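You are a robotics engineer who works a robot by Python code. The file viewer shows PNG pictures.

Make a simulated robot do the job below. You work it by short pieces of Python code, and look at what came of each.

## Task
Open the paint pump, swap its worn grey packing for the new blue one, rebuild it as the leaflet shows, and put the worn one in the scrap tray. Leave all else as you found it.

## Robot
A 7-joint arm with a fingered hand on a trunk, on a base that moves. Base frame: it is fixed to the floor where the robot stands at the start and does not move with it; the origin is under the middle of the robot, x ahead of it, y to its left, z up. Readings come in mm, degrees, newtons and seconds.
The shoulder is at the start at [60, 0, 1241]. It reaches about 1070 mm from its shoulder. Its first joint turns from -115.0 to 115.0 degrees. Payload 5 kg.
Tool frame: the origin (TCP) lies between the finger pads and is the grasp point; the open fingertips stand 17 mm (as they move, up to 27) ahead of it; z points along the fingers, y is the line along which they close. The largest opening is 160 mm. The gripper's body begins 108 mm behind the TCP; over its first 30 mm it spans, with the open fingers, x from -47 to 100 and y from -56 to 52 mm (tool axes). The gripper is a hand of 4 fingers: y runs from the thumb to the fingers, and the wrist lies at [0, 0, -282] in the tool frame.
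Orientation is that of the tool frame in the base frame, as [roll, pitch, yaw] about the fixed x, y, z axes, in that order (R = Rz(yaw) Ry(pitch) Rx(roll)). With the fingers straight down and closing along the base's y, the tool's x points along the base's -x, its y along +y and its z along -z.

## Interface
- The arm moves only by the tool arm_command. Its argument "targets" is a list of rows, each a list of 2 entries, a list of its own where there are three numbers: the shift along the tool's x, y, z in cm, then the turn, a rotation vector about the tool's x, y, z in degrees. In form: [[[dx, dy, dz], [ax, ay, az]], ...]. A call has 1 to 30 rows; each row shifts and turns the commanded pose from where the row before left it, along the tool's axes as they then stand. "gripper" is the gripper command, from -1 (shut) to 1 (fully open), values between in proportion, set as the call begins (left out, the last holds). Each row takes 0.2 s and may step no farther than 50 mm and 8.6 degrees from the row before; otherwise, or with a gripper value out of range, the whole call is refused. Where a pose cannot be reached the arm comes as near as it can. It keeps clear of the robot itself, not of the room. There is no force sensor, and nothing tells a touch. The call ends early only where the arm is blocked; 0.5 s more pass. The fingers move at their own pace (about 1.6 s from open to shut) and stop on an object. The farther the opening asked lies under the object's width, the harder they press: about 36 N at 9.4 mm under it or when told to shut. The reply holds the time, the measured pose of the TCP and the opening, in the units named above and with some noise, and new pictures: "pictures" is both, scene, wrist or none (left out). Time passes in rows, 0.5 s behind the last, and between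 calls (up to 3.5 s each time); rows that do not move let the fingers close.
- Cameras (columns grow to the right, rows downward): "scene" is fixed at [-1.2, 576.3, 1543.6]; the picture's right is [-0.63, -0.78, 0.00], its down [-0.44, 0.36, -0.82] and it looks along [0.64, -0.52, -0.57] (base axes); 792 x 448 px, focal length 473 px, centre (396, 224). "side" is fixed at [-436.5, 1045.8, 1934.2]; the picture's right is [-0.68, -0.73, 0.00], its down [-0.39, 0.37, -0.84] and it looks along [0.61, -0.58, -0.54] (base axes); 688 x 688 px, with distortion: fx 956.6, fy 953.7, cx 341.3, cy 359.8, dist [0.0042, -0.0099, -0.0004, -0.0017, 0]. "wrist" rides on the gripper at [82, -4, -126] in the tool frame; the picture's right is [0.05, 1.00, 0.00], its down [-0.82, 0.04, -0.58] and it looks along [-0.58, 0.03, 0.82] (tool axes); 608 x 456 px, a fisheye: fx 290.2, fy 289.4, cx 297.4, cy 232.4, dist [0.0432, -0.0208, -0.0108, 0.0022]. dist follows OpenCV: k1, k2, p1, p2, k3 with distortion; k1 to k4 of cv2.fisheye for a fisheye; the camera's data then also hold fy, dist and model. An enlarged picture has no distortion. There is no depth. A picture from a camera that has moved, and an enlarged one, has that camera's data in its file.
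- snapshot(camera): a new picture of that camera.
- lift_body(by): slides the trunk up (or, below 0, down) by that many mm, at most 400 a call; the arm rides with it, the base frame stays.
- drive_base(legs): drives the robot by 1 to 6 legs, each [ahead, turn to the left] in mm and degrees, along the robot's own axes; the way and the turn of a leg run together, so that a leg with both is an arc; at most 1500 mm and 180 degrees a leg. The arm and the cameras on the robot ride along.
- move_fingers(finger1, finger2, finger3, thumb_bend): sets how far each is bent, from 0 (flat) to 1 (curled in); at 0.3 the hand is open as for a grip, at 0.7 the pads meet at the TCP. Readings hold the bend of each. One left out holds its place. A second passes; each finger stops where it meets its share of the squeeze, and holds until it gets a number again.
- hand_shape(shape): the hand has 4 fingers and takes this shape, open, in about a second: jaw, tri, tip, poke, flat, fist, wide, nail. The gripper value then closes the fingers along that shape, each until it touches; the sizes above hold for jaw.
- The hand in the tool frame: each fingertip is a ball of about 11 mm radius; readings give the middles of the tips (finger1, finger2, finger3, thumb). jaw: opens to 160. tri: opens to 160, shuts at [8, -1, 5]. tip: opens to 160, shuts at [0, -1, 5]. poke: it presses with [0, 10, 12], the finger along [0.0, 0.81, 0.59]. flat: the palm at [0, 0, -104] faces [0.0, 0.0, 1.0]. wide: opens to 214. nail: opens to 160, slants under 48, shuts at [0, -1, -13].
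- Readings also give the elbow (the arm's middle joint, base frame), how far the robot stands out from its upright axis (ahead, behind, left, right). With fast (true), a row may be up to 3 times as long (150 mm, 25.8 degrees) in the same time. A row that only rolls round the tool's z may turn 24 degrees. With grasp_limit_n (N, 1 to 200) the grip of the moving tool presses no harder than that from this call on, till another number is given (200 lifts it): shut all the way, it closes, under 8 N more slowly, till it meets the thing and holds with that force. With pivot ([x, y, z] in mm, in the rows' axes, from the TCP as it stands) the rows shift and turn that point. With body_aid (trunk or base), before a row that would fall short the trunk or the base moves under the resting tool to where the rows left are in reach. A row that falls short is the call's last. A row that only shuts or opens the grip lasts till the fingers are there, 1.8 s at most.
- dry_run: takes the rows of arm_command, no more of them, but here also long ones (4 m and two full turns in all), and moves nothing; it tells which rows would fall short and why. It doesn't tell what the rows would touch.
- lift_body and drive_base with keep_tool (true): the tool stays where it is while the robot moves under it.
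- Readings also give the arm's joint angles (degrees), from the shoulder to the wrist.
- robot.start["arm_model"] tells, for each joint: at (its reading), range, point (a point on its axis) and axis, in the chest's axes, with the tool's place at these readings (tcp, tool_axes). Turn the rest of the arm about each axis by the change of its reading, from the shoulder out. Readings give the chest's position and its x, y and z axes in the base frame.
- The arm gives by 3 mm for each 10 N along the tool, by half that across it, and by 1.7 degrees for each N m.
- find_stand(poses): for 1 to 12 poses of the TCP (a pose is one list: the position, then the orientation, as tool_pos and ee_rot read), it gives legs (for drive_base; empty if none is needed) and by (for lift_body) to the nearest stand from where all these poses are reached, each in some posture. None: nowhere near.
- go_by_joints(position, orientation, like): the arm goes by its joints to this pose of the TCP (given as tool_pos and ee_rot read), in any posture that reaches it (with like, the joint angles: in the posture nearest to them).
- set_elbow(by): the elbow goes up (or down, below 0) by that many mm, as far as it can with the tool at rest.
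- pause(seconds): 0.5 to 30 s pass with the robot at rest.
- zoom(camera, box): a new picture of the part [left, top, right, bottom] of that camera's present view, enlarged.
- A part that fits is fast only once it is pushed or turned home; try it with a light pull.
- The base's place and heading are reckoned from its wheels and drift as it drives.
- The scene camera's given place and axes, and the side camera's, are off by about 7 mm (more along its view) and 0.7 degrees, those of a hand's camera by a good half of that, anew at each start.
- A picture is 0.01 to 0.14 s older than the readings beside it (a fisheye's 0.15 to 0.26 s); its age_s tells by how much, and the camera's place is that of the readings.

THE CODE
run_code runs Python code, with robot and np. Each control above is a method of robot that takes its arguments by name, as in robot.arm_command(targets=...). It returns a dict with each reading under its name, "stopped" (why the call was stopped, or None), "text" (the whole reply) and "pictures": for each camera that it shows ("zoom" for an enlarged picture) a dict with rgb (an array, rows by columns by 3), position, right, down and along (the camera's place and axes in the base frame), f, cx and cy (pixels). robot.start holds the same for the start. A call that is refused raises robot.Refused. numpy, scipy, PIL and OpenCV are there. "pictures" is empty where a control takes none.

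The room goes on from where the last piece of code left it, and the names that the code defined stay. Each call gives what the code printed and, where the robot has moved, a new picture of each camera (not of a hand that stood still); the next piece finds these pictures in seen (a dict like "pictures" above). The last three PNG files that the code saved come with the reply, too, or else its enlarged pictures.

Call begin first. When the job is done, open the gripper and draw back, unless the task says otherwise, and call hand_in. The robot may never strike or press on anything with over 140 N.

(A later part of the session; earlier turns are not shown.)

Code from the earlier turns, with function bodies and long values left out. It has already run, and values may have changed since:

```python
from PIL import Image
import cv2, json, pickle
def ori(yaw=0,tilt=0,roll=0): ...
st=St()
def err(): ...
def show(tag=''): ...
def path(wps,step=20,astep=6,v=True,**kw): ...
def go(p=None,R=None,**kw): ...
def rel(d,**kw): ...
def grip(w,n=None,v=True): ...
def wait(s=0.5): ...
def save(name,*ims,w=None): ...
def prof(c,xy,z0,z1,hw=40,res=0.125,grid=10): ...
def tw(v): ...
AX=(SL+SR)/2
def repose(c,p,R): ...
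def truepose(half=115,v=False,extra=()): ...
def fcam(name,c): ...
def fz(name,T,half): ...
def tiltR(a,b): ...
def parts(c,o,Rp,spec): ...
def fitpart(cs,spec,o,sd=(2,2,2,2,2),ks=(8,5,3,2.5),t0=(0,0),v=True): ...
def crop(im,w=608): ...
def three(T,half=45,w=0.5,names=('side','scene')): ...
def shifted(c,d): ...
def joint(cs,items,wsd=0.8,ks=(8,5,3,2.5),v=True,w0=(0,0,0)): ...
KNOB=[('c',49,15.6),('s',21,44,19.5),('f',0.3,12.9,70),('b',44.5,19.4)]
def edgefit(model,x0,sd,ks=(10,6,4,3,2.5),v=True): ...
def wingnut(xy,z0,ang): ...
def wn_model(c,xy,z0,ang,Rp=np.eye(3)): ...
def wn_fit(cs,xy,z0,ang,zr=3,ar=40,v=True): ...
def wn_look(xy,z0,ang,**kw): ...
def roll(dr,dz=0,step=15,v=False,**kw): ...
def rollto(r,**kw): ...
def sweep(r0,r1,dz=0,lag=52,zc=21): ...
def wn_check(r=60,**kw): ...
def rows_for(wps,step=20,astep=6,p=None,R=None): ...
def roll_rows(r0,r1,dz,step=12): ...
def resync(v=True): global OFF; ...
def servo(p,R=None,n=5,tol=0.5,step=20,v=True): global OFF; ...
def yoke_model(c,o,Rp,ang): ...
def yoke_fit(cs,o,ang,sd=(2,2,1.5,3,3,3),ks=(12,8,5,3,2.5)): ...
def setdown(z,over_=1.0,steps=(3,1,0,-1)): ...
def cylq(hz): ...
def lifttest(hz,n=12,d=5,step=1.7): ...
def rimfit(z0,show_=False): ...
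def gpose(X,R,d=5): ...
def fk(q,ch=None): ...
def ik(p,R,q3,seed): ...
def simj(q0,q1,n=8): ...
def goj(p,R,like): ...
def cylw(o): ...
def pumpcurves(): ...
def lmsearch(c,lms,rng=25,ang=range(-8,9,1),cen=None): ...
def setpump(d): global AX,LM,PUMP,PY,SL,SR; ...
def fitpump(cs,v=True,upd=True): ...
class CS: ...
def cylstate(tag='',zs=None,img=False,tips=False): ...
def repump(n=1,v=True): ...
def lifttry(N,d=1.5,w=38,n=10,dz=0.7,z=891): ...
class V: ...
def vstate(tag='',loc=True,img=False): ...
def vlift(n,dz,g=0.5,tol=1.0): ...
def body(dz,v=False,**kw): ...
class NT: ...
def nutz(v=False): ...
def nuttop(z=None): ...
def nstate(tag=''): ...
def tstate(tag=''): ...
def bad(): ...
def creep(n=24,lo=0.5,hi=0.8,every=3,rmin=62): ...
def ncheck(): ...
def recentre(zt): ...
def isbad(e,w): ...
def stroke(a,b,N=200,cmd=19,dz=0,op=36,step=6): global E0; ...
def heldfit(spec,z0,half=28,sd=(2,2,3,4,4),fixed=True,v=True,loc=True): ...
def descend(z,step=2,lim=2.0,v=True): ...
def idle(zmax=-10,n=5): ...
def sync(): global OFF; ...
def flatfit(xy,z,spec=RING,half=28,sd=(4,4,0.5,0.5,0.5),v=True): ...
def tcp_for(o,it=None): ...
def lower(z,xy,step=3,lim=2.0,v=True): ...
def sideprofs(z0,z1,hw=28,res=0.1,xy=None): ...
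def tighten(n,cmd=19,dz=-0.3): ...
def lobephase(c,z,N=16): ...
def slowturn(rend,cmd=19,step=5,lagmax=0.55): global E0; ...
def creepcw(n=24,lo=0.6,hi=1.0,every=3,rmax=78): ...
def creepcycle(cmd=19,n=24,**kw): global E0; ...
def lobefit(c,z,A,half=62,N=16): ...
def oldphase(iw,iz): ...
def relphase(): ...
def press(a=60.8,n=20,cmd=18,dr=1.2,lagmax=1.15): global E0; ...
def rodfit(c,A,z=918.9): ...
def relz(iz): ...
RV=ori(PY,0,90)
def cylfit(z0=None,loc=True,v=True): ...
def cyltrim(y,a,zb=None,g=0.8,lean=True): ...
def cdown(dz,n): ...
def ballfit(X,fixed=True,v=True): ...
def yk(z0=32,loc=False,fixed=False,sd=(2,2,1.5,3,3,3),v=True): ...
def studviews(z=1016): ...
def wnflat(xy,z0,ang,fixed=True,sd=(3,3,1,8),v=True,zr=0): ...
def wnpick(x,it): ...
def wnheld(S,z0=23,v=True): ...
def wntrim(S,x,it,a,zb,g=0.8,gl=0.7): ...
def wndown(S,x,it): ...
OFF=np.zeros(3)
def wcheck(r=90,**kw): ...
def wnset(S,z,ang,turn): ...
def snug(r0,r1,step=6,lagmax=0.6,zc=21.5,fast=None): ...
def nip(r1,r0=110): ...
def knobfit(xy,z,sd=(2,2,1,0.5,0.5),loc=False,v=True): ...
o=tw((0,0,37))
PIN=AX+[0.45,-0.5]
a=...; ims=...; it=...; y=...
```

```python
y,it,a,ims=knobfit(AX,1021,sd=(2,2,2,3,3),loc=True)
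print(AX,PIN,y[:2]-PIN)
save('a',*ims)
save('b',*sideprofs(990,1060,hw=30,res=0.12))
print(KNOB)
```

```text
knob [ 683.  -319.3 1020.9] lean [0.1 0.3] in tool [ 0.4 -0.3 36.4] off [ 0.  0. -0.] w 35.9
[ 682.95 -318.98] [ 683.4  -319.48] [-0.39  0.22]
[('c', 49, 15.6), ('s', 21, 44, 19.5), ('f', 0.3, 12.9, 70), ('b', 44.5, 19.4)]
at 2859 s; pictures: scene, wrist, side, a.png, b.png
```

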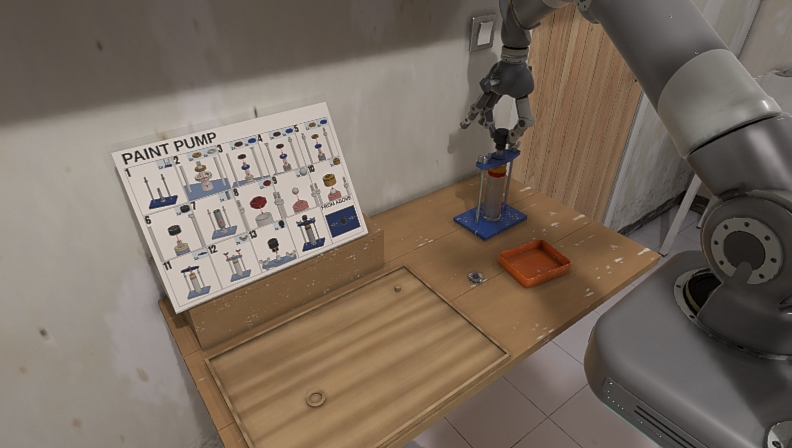

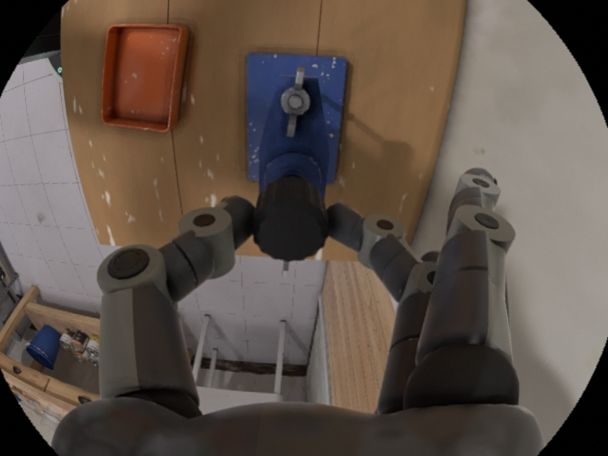

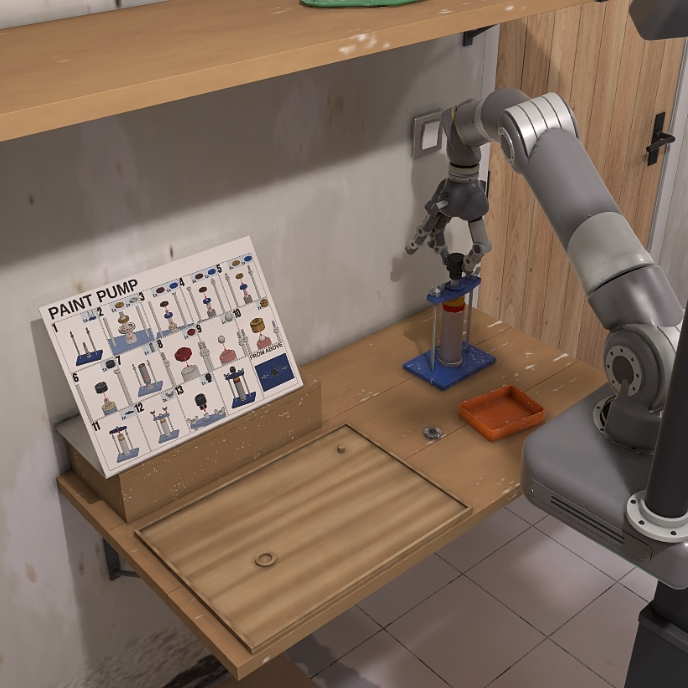

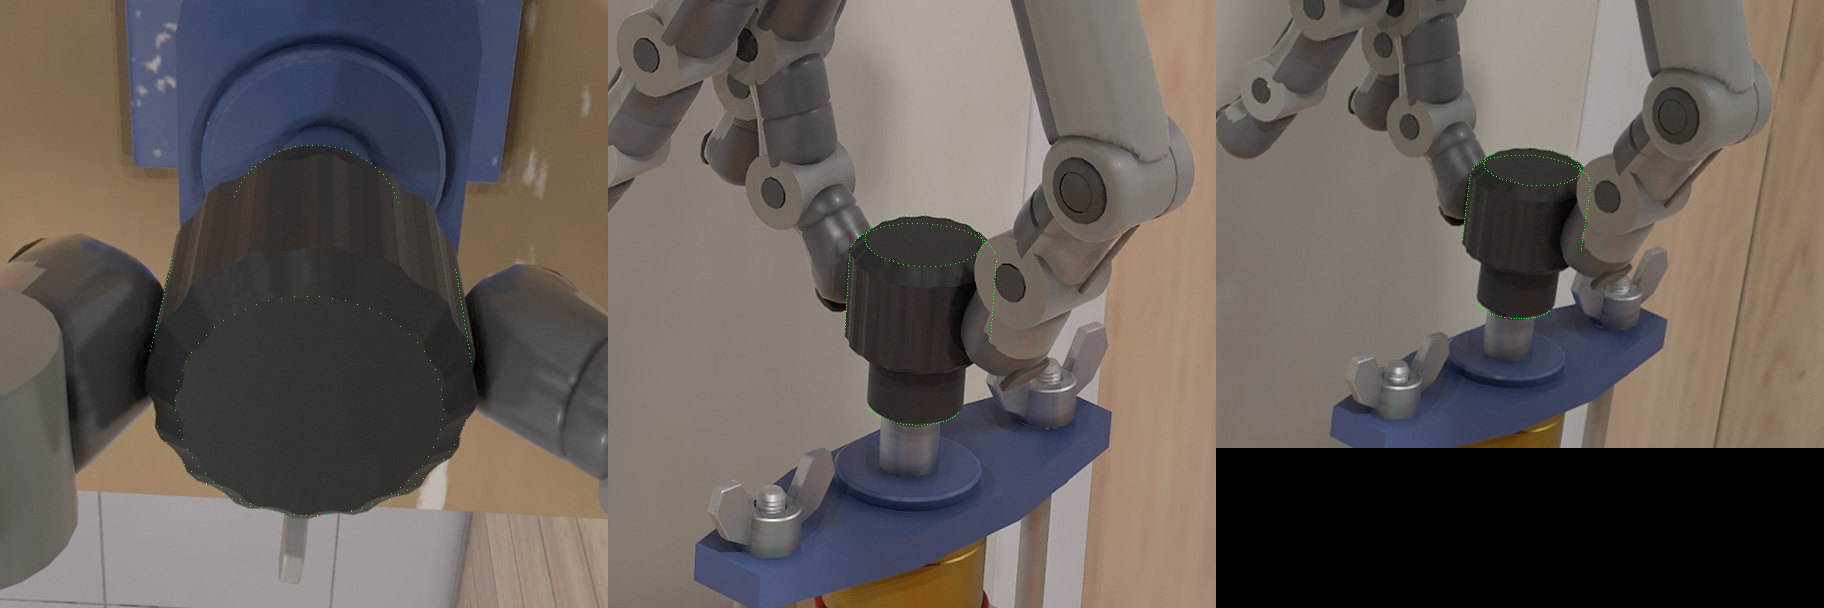

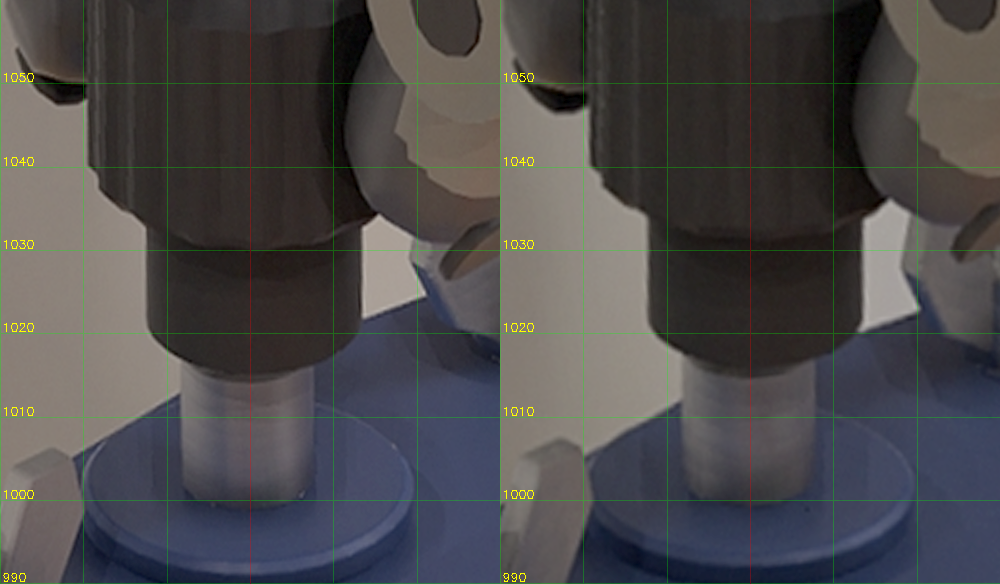

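```python
rel((0.6,0.3,0),v=False)
y,it,a,ims=knobfit(AX,1021,sd=(2,2,2,3,3),loc=True)
DZ=0
for i in range(2):
    body(-3); DZ-=3
    y,it,a,ims=knobfit(y[:2],y[2]-3,sd=(2,2,2,3,3),loc=True); print(err())
save('a',*ims)
save('b',*sideprofs(990,1060,hw=30,res=0.12))
```

```text
knob [ 683.1 -319.3 1022. ] lean [0.  0.4] in tool [ 0.4 -0.3 36.2] off [-0. -0.  0.] w 35.9
knob [ 683.5 -319.3 1018.9] lean [0.1 0.6] in tool [ 0.5 -0.4 36.1] off [-0.2 -0.2  0.1] w 35.9
(array([ 0.58,  1.23, -1.65]), array([-0.45, -0.02, -0.1 ]))
knob [ 683.8 -319.3 1015.8] lean [0.  0.5] in tool [ 0.5 -0.3 36. ] off [-0.1 -0.1  0. ] w 35.9
(array([ 0.48,  0.93, -0.15]), array([-0.45, -0.02, -0.1 ]))
at 2862 s; pictures: scene, wrist, side, a.png, b.png
```

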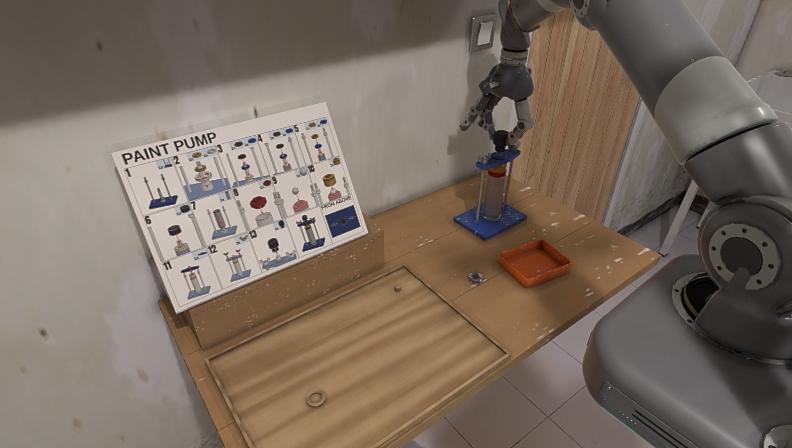

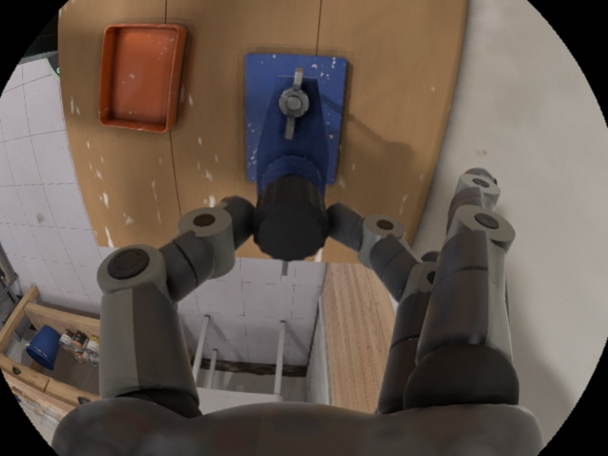

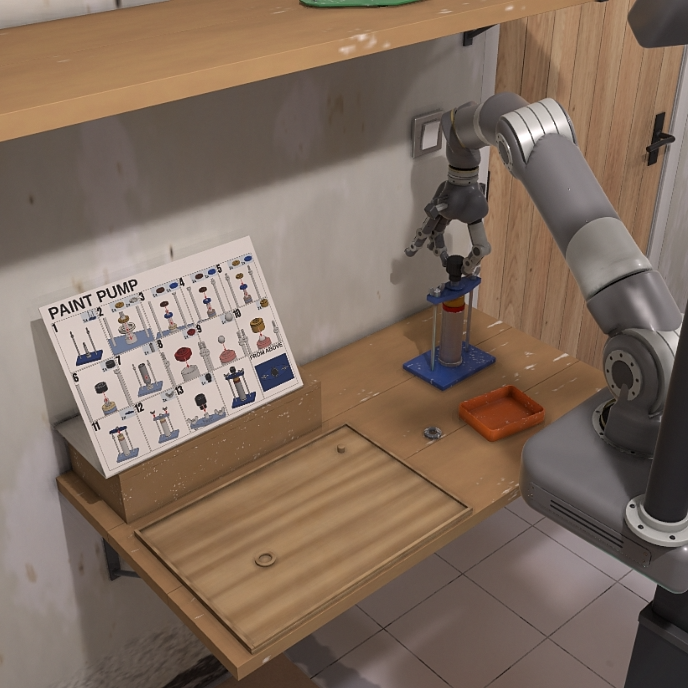

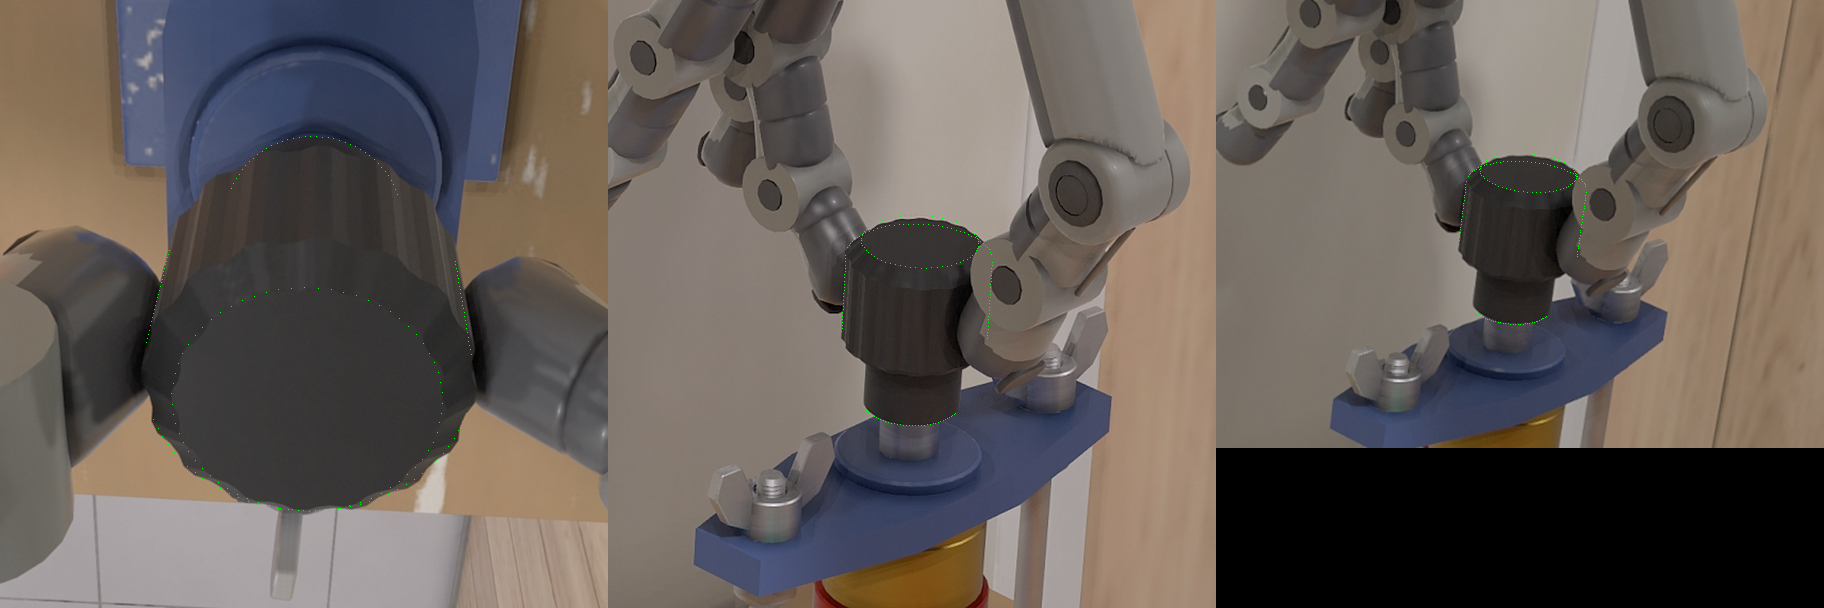

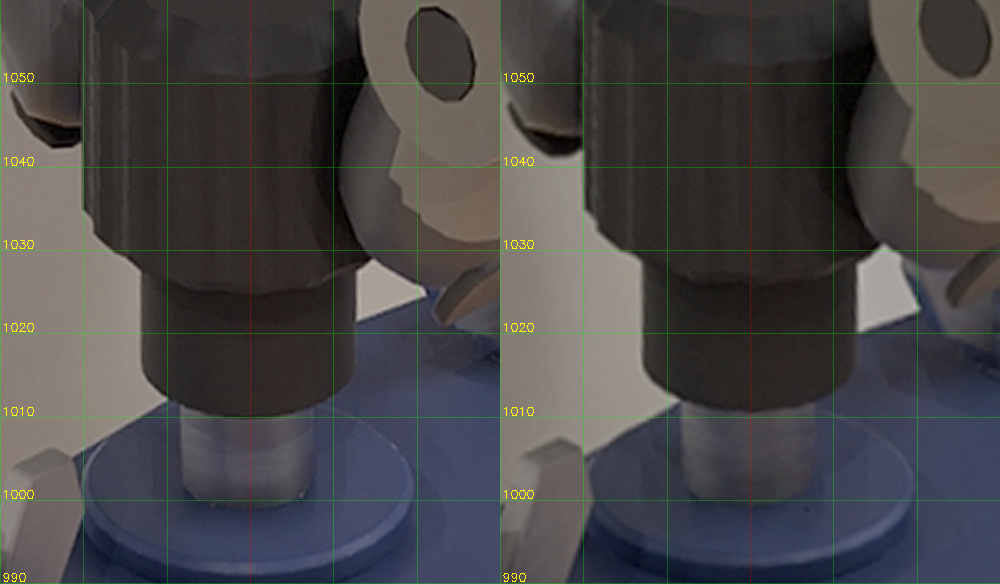

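```python
for i in range(5):
    z0=y[2]
    body(-3); DZ-=3
    y,it,a,ims=knobfit(y[:2],y[2]-2,sd=(2,2,2,3,3),loc=True); print(DZ,err())
    if z0-y[2]<1.5 or it[2]<34.5: break
save('a',*ims)
save('b',*sideprofs(990,1060,hw=30,res=0.12))
```

```text
knob [ 683.7 -319.4 1012.8] lean [0.  0.6] in tool [ 0.5 -0.3 36. ] off [-0.2 -0.1  0.1] w 35.9
-9 (array([0.08, 1.93, 0.25]), array([-0.45, -0.02, -0.1 ]))
knob [ 683.4 -319.  1010.3] lean [0.1 0.7] in tool [ 0.5 -0.4 36.1] off [-0.1 -0.1  0.1] w 35.9
-12 (array([-0.02,  0.13,  0.65]), array([-0.45, -0.02, -0.1 ]))
knob [ 684.2 -319.1 1007. ] lean [-0.4  0.1] in tool [ 0.6  0.1 36.4] off [-0.2 -0.2  0.1] w 35.9
-15 (array([ 0.98, -0.47, -0.25]), array([-0.45, -0.02, -0.1 ]))
knob [ 684.4 -319.1 1004. ] lean [-0.5 -0.1] in tool [ 0.7  0.2 36.5] off [-0.1 -0.1  0. ] w 35.9
-18 (array([ 1.88, -0.27, -0.25]), array([-0.45, -0.02, -0.1 ]))
knob [ 684.6 -319.5 1002. ] lean [-0.6  0.6] in tool [ 0.3  0.2 36.3] off [-0.1 -0.1  0. ] w 35.9
-21 (array([0.68, 1.23, 0.15]), array([-0.45, -0.02, -0.1 ]))
at 2868 s; pictures: scene, wrist, side, a.png, b.png
```

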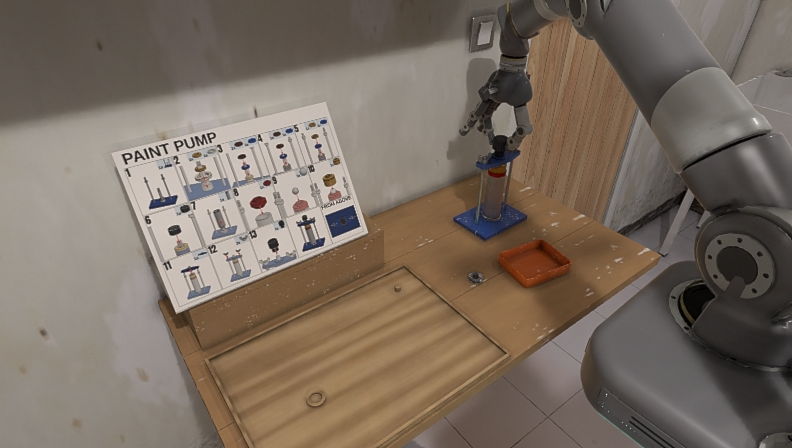

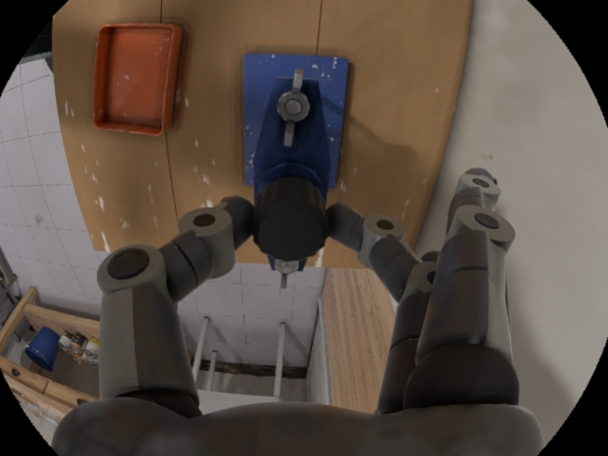

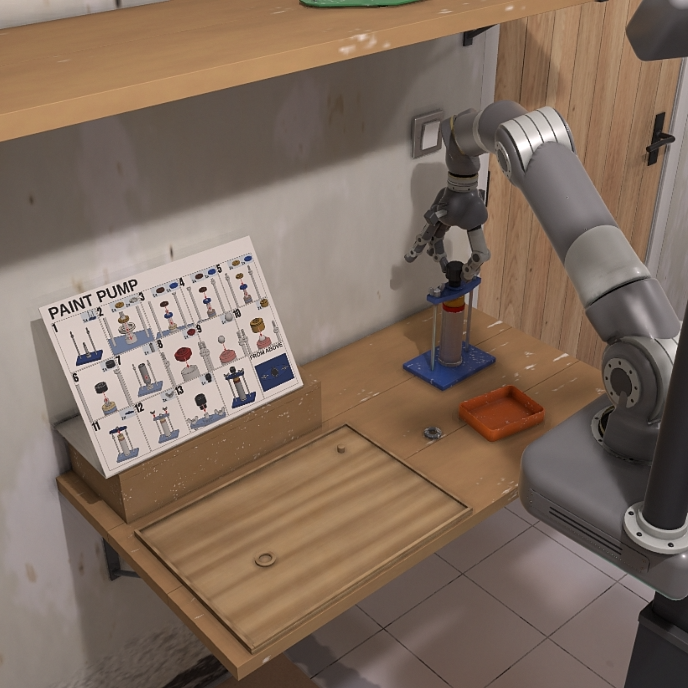

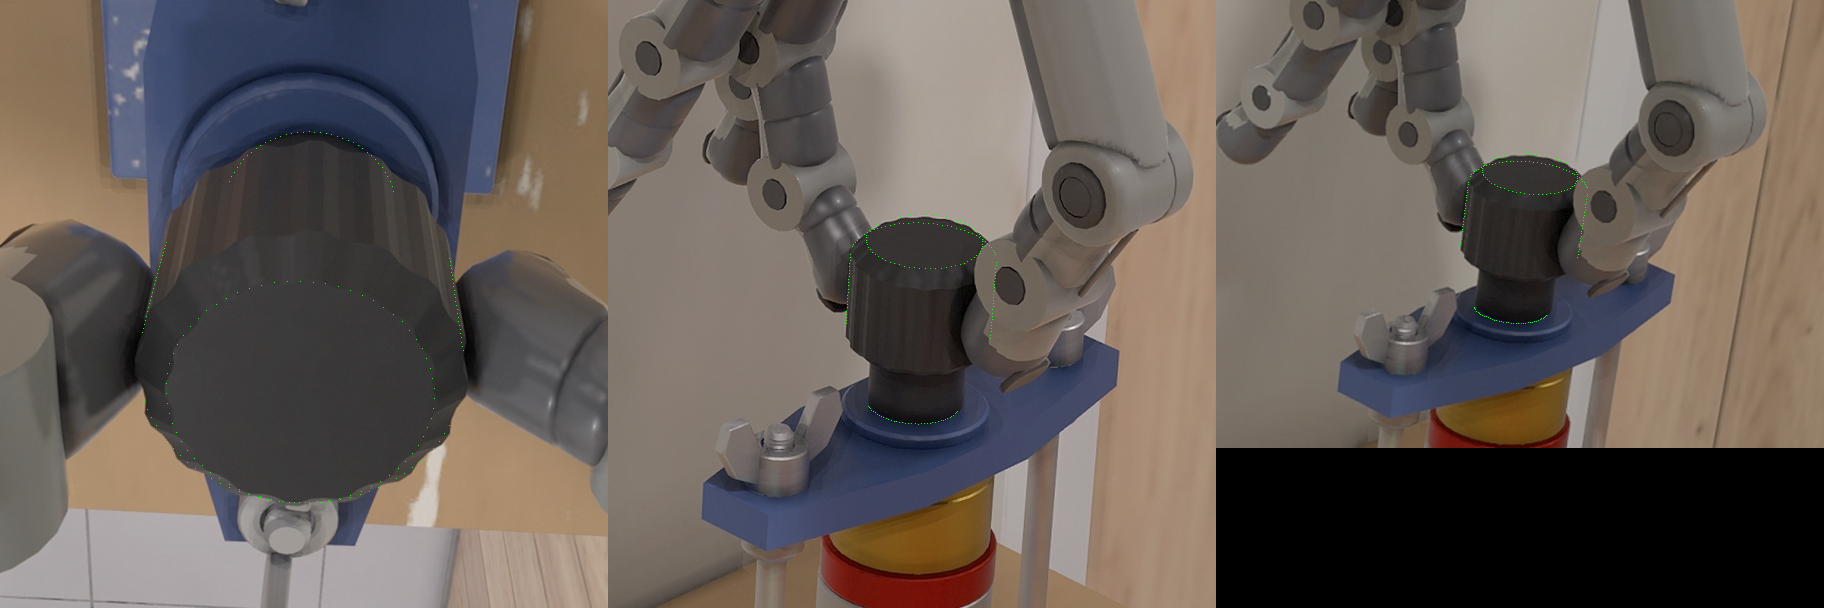

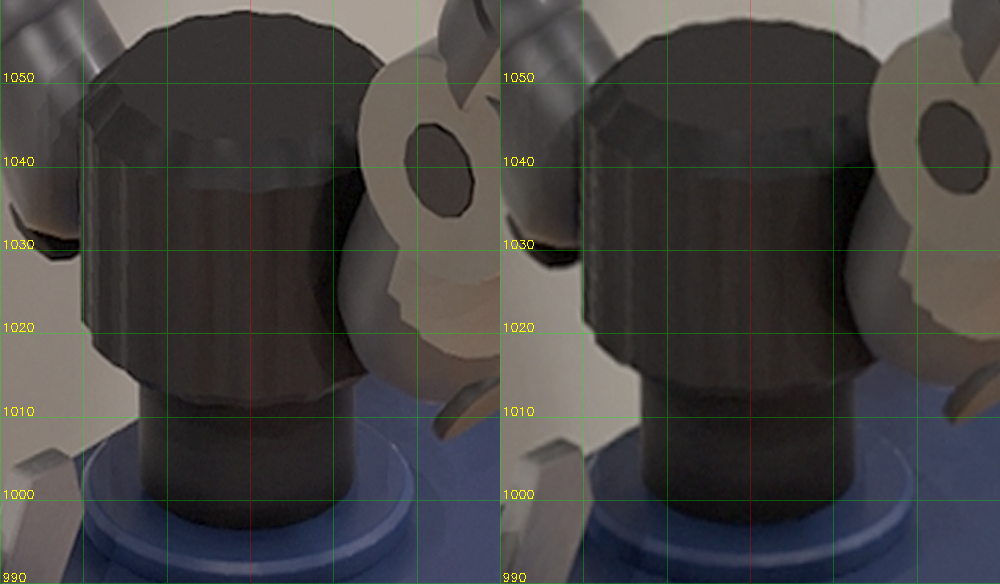

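```python
P1=sideprofs(992,1022,hw=24,res=0.08)
for i in range(3):
    body(-2); DZ-=2
    y,it,a,ims=knobfit(y[:2],y[2],sd=(2,2,2,3,3),loc=True); print(DZ,err())
    if it[2]<34.5 or abs(st.r['width']-35.9)>1: break
P2=sideprofs(992,1022,hw=24,res=0.08)
save('a',*ims)
Image.fromarray(np.vstack([np.hstack(P1),np.hstack(P2)])).save('b.png')
```

```text
knob [ 684.4 -319.2 1002.4] lean [-1.1  0.8] in tool [ 0.4  0.4 35.5] off [-0.1 -0.1  0. ] w 36.1
-23 (array([0.38, 1.63, 1.75]), array([-0.45, -0.12, -0.1 ]))
knob [ 684.6 -319.4 1002.2] lean [-1.   0.8] in tool [ 0.3  0.4 35.4] off [-0.1 -0.1  0. ] w 36.0
-25 (array([1.08, 1.03, 3.25]), array([-0.45, -0.12, -0.1 ]))
knob [ 684.3 -319.5 1002.4] lean [-0.9  1. ] in tool [ 0.2  0.5 34.5] off [-0.1 -0.  -0.1] w 36.3
-27 (array([1.08, 1.13, 5.65]), array([-0.15, -0.13, -0.  ]))
at 2871 s; pictures: scene, wrist, side, a.png, b.png
```

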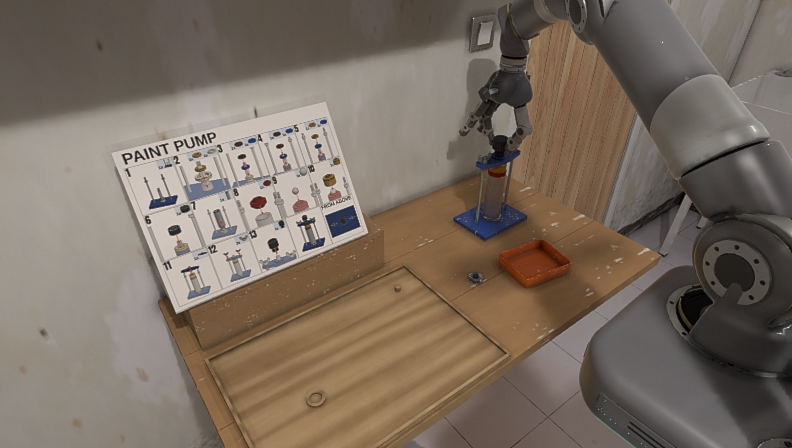

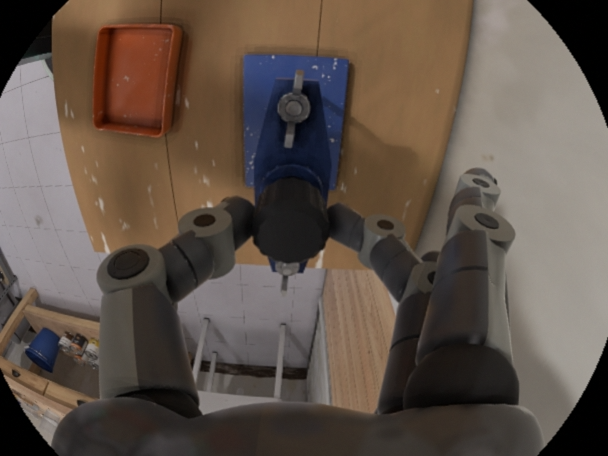

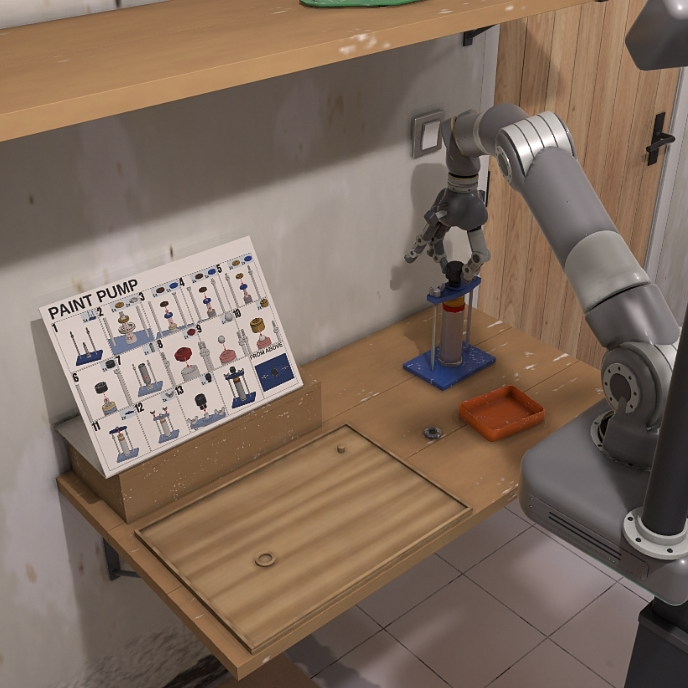

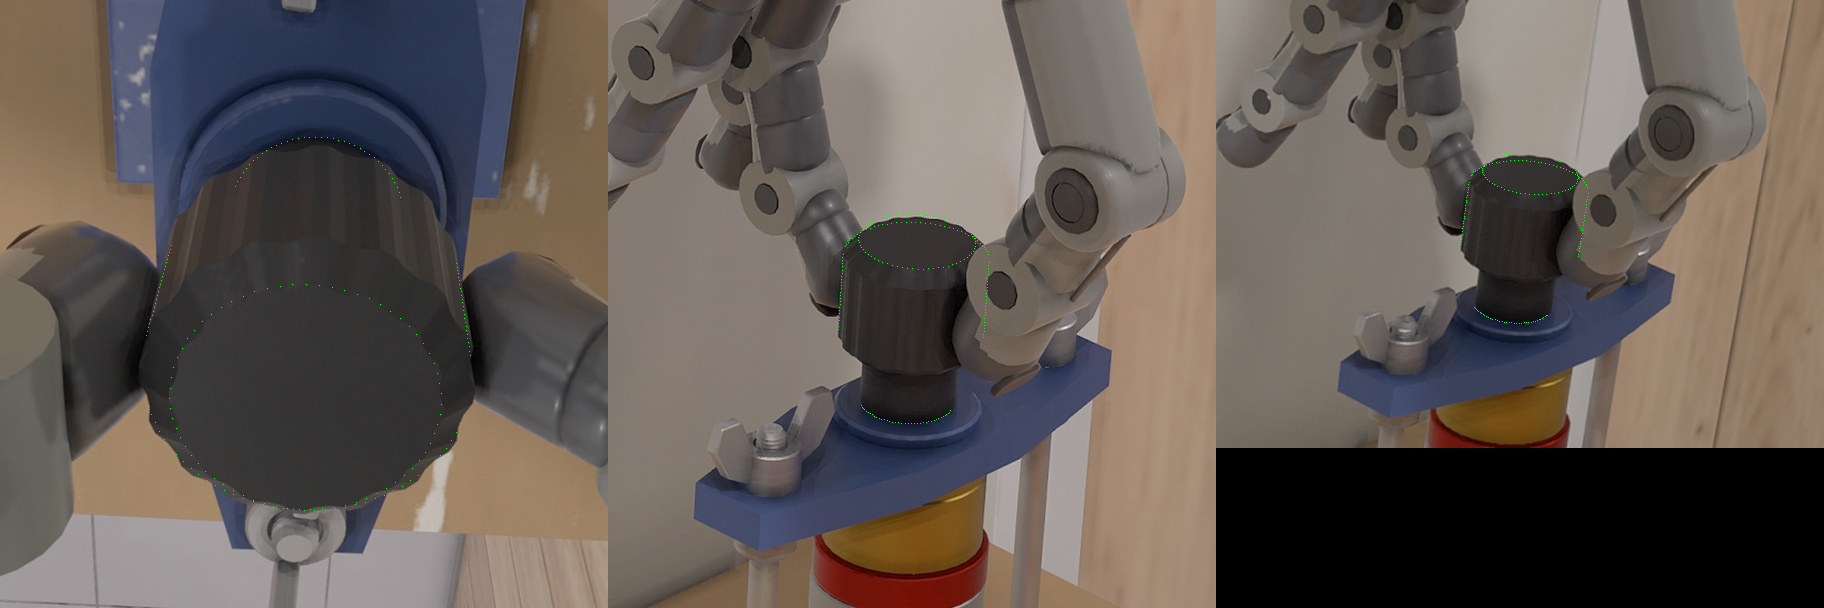

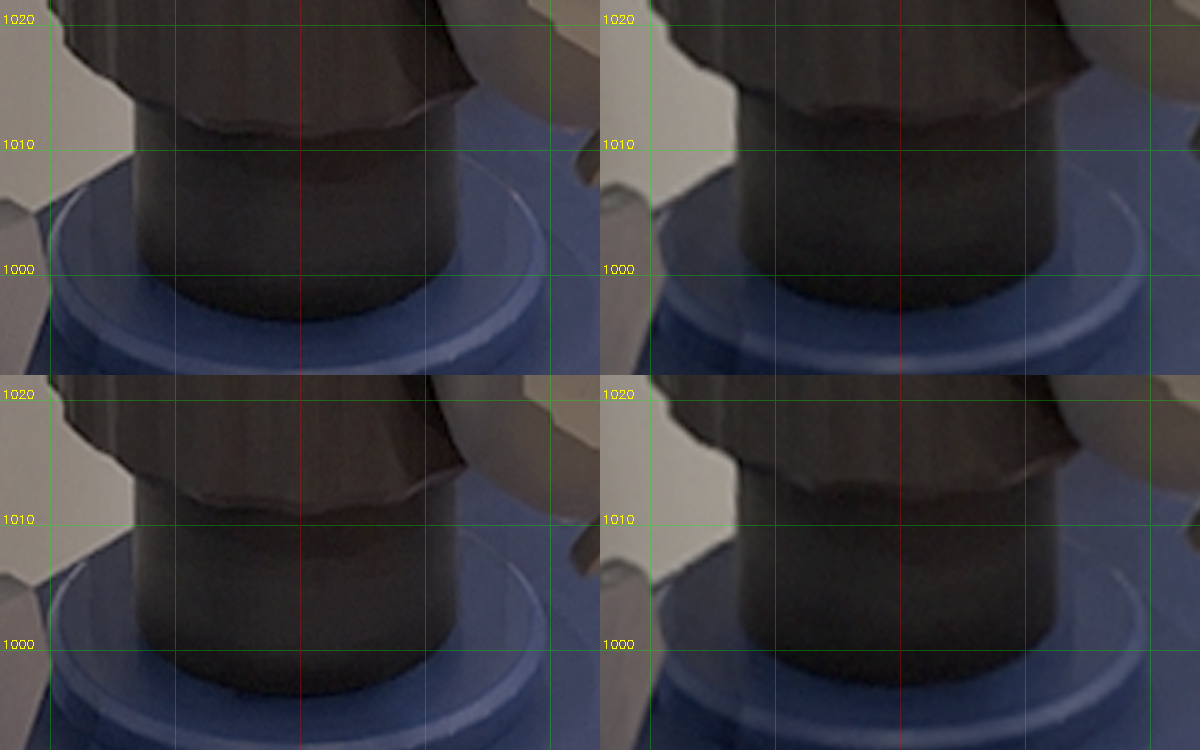

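```python
def kz():
    "knob vertical shift relative to reference profile (side camera)"
    c=fz('side',np.r_[AX,1030],36); return prof(c,AX,990,1062,hw=16,res=0.06,grid=1000)
def shiftz(a,b):
    A=a[:300,100:330].astype(np.float32).mean(2); B=b[:300,100:330].astype(np.float32).mean(2)
    pa=np.gradient(cv2.GaussianBlur(A,(0,0),2),axis=0); pb=np.gradient(cv2.GaussianBlur(B,(0,0),2),axis=0)
    pa=pa[10:110]; best=[]
    pad=np.vstack([np.zeros((60,pb.shape[1]),np.float32),pb])
    sc=[(pad[70-s:170-s]*pa).sum() for s in range(-10,60)]
    return (np.argmax(sc)-10)*0.06
K0=kz()
def ez(n=4):
    e=[]
    for i in range(n): wait(0.5); e.append(err()[0])
    return np.round(np.mean(e,0),2)
for d in (3,2,1,1,1):
    body(d); DZ+=d
    e=ez(); K=kz(); y,it,a,ims=knobfit(y[:2],y[2],sd=(2,2,2,3,3),loc=True); print(DZ,e,'knob up',shiftz(K0,K))
    if shiftz(K0,K)>0.5: break
save('a',K0,K)
```

```text
knob [ 684.5 -319.4 1002.2] lean [-0.9  0.7] in tool [ 0.1  0.5 35.1] off [-0.1 -0.1 -0. ] w 36.3
-24 [1.18 1.13 3.05] knob up 0.0
knob [ 684.7 -319.6 1002.1] lean [-0.9  0.7] in tool [ 0.1  0.5 35.5] off [-0.1 -0.  -0.1] w 36.2
-22 [1.08 0.93 0.95] knob up 0.0
knob [ 684.6 -319.6 1002.1] lean [-0.8  0.7] in tool [ 0.1  0.4 35.9] off [-0.1 -0.  -0.1] w 35.7
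-21 [1.15 0.93 0.25] knob up 0.0
knob [ 684.6 -319.6 1002. ] lean [-0.7  0.6] in tool [ 0.1  0.3 36. ] off [-0.1 -0.  -0.1] w 35.9
-20 [ 1.08  0.93 -0.55] knob up 0.0
knob [ 684.6 -319.6 1002.1] lean [-0.7  0.7] in tool [ 0.   0.2 36.3] off [-0.1 -0.  -0.1] w 35.0
-19 [ 0.78  0.73 -0.15] knob up 0.0
at 2887 s; pictures: scene, wrist, side, a.png
```

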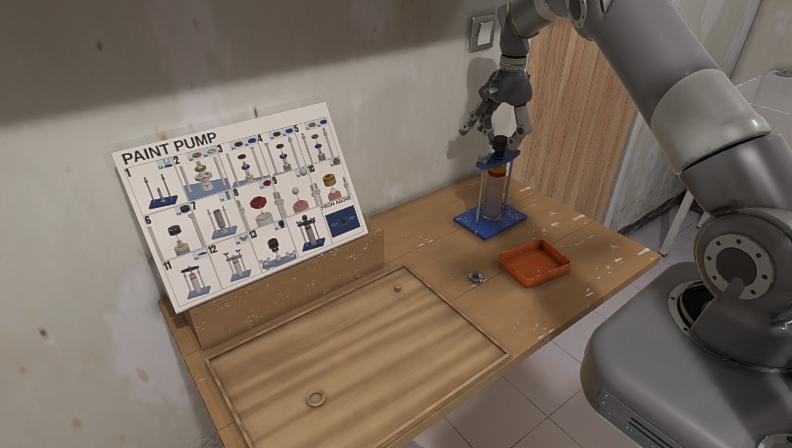

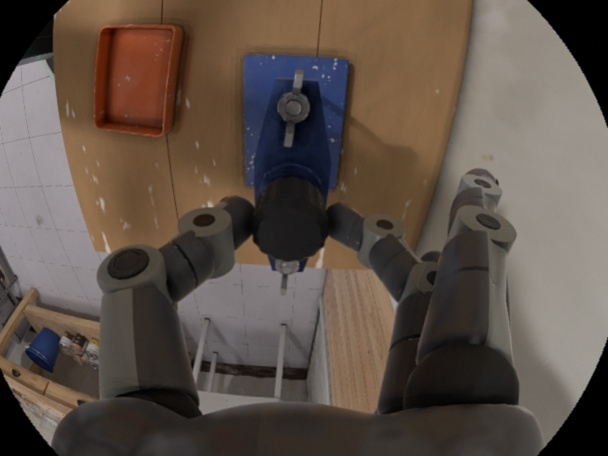

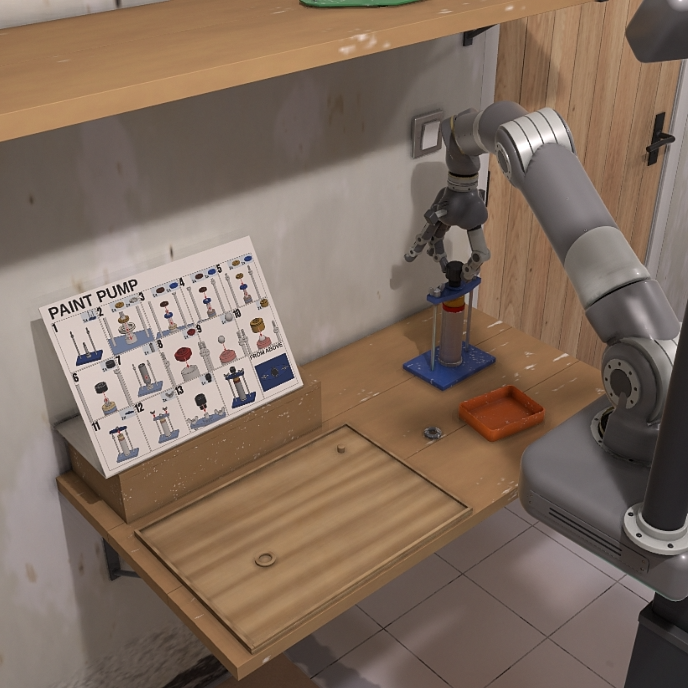

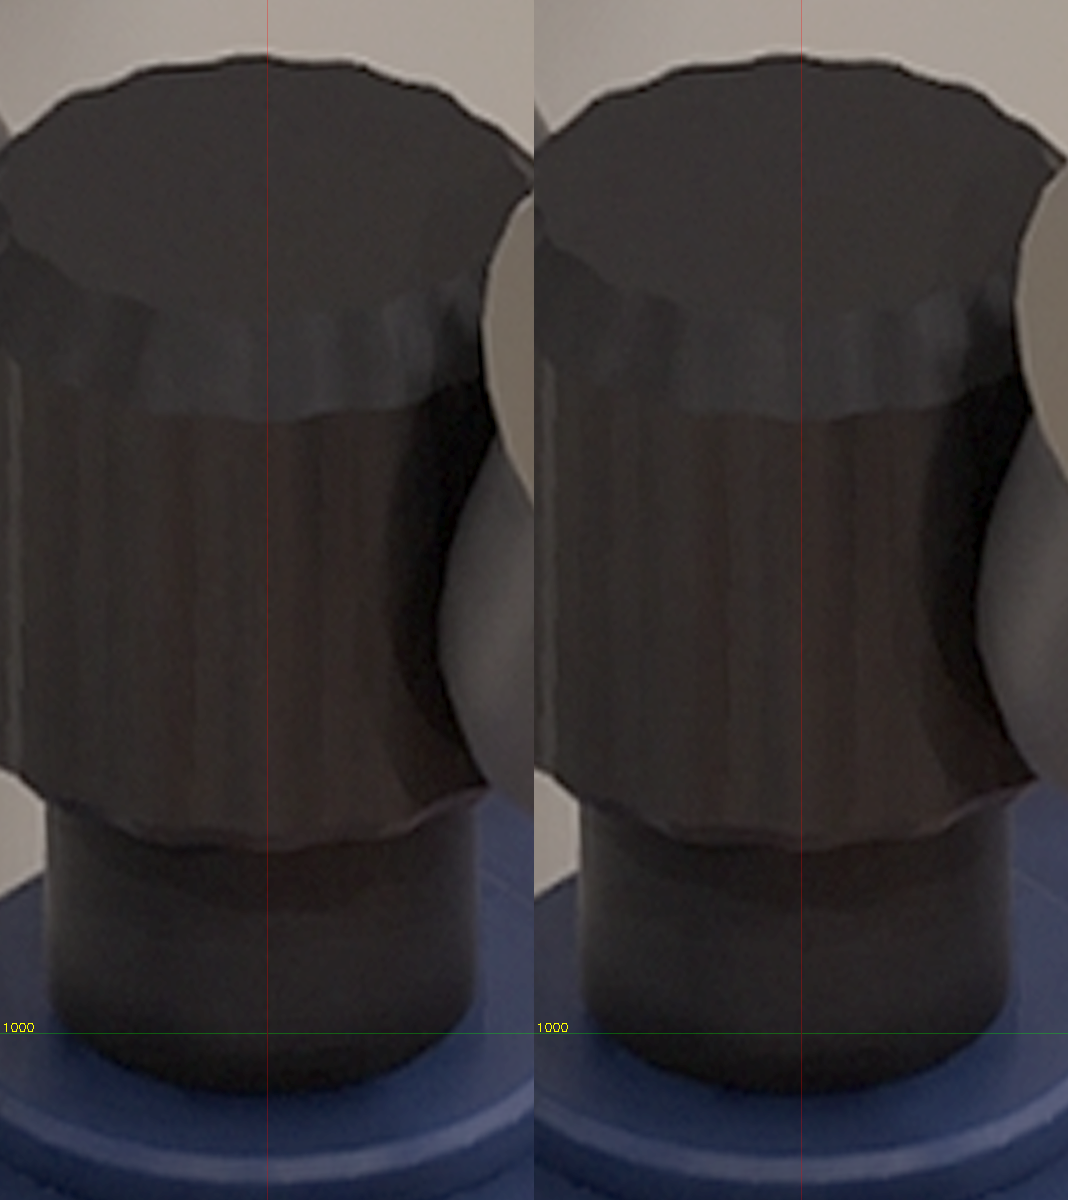

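```python
for d in (1,1,1):
    body(d); DZ+=d
    e=ez(); K=kz(); y,it,a,ims=knobfit(y[:2],y[2],sd=(2,2,2,3,3),loc=True); s=shiftz(K0,K); print(DZ,e,'knob up',s)
    if s>0.4 or e[2]<-1.6 or st.r['width']<33: break
save('a',*ims)
```

```text
knob [ 684.6 -319.6 1002.2] lean [-0.7  0.7] in tool [ 0.1 -0.  36.7] off [-0.1 -0.  -0. ] w 34.8
-18 [ 1.    0.63 -0.75] knob up 0.0
knob [ 684.5 -319.5 1002.2] lean [-0.6  0.8] in tool [ 0.1 -0.2 37. ] off [-0.1 -0.  -0.1] w 34.6
-17 [ 0.45  1.43 -2.55] knob up 0.0
at 2893 s; pictures: scene, wrist, side, a.png
```

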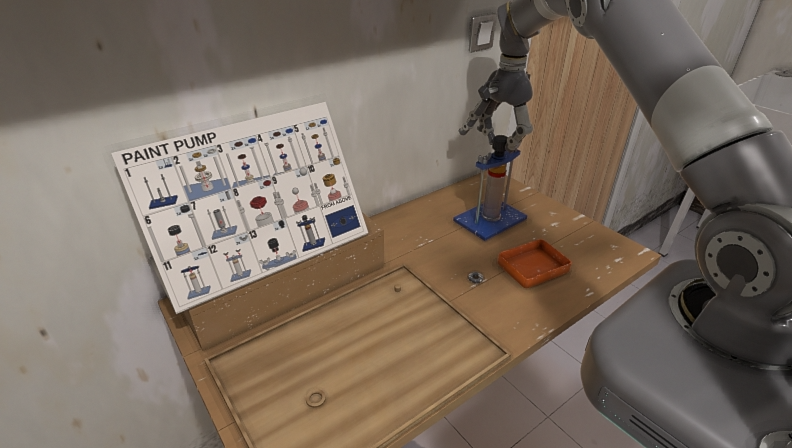

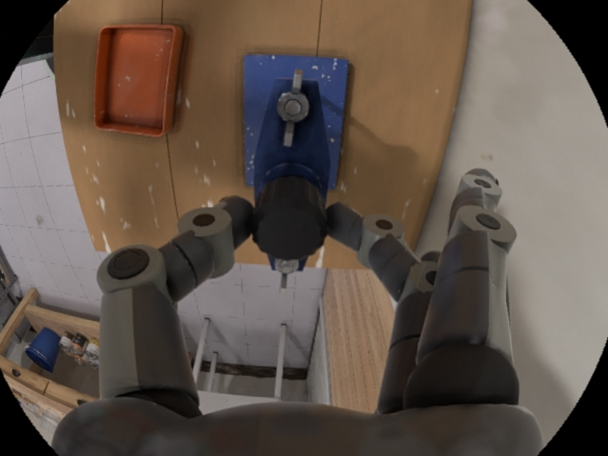

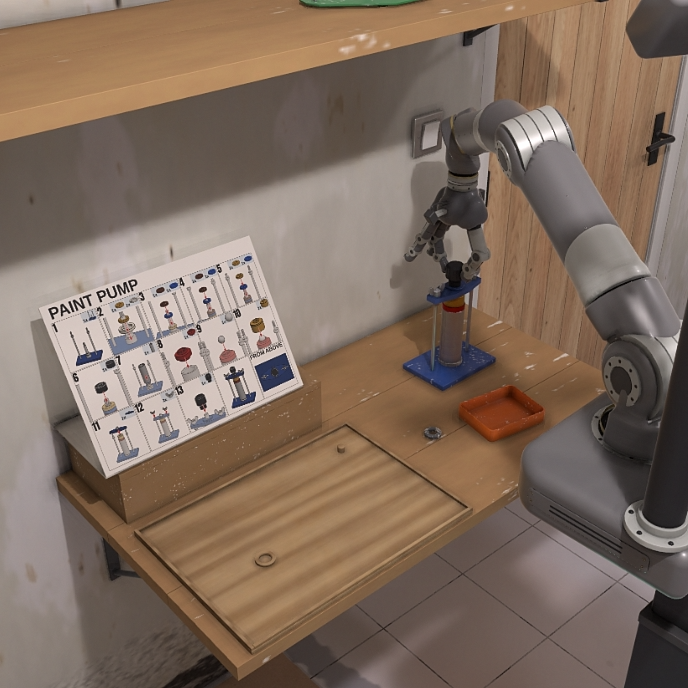

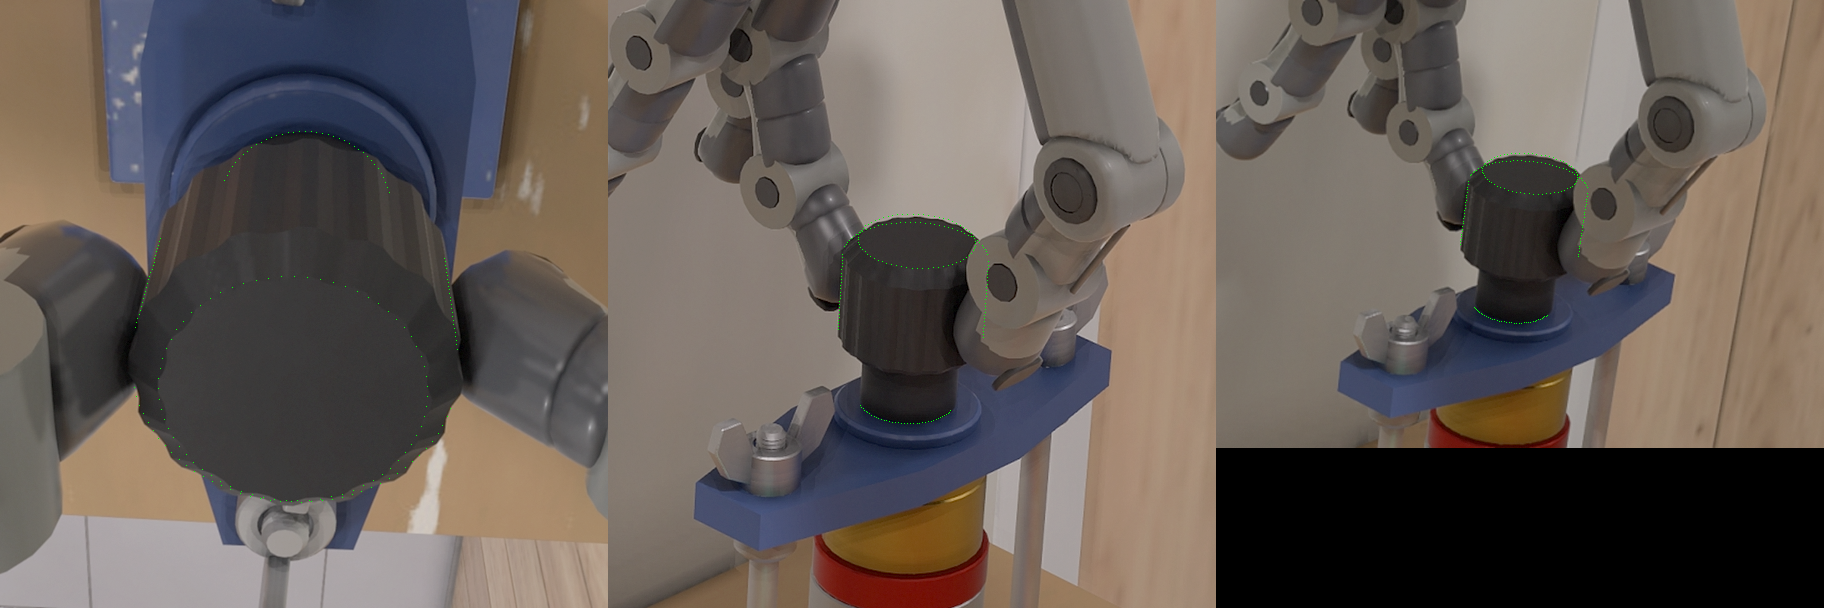

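```python
body(-3); DZ-=3
body(-2); DZ-=2
print(ez(2))
grip(70,8)
body(-DZ); DZ=0
sync(); show()
rel((0,0,45))
y,it,a,ims=knobfit(AX,1002,sd=(2,2,2,3,3),loc=True); K=kz(); print(shiftz(K0,K))
save('a',*ims)
```

```text
[ 1.18 -0.07  2.85]
grip 70 -> 69.0 [[-0.4, 44.5, 6.0], [-0.2, -46.4, 3.8]] [1.68 1.83 0.65]
 pos [ 683.5 -320.9 1058.2] e [ 0.    0.   -0.05] a [-0.04  0.27  0.11] w 69.4 q [16, 53, -21, 62, -4, 82, -59] elb [372, -110, 1451] 
 pos [ 683.6 -321.1 1102.7] e [ 0.06 -0.15 -0.56] a [-0.04  0.27  0.11] w 69.4 q [17, 50, -22, 59, -7, 88, -61] elb [364, -107, 1463] 
knob [ 684.6 -320.1 1002.1] lean [-0.8  1.1] in tool [ -0.4   1.4 100.4] off [-0.2 -0.  -0. ] w 69.4
0.0
at 2900 s; pictures: scene, wrist, side, a.png
```

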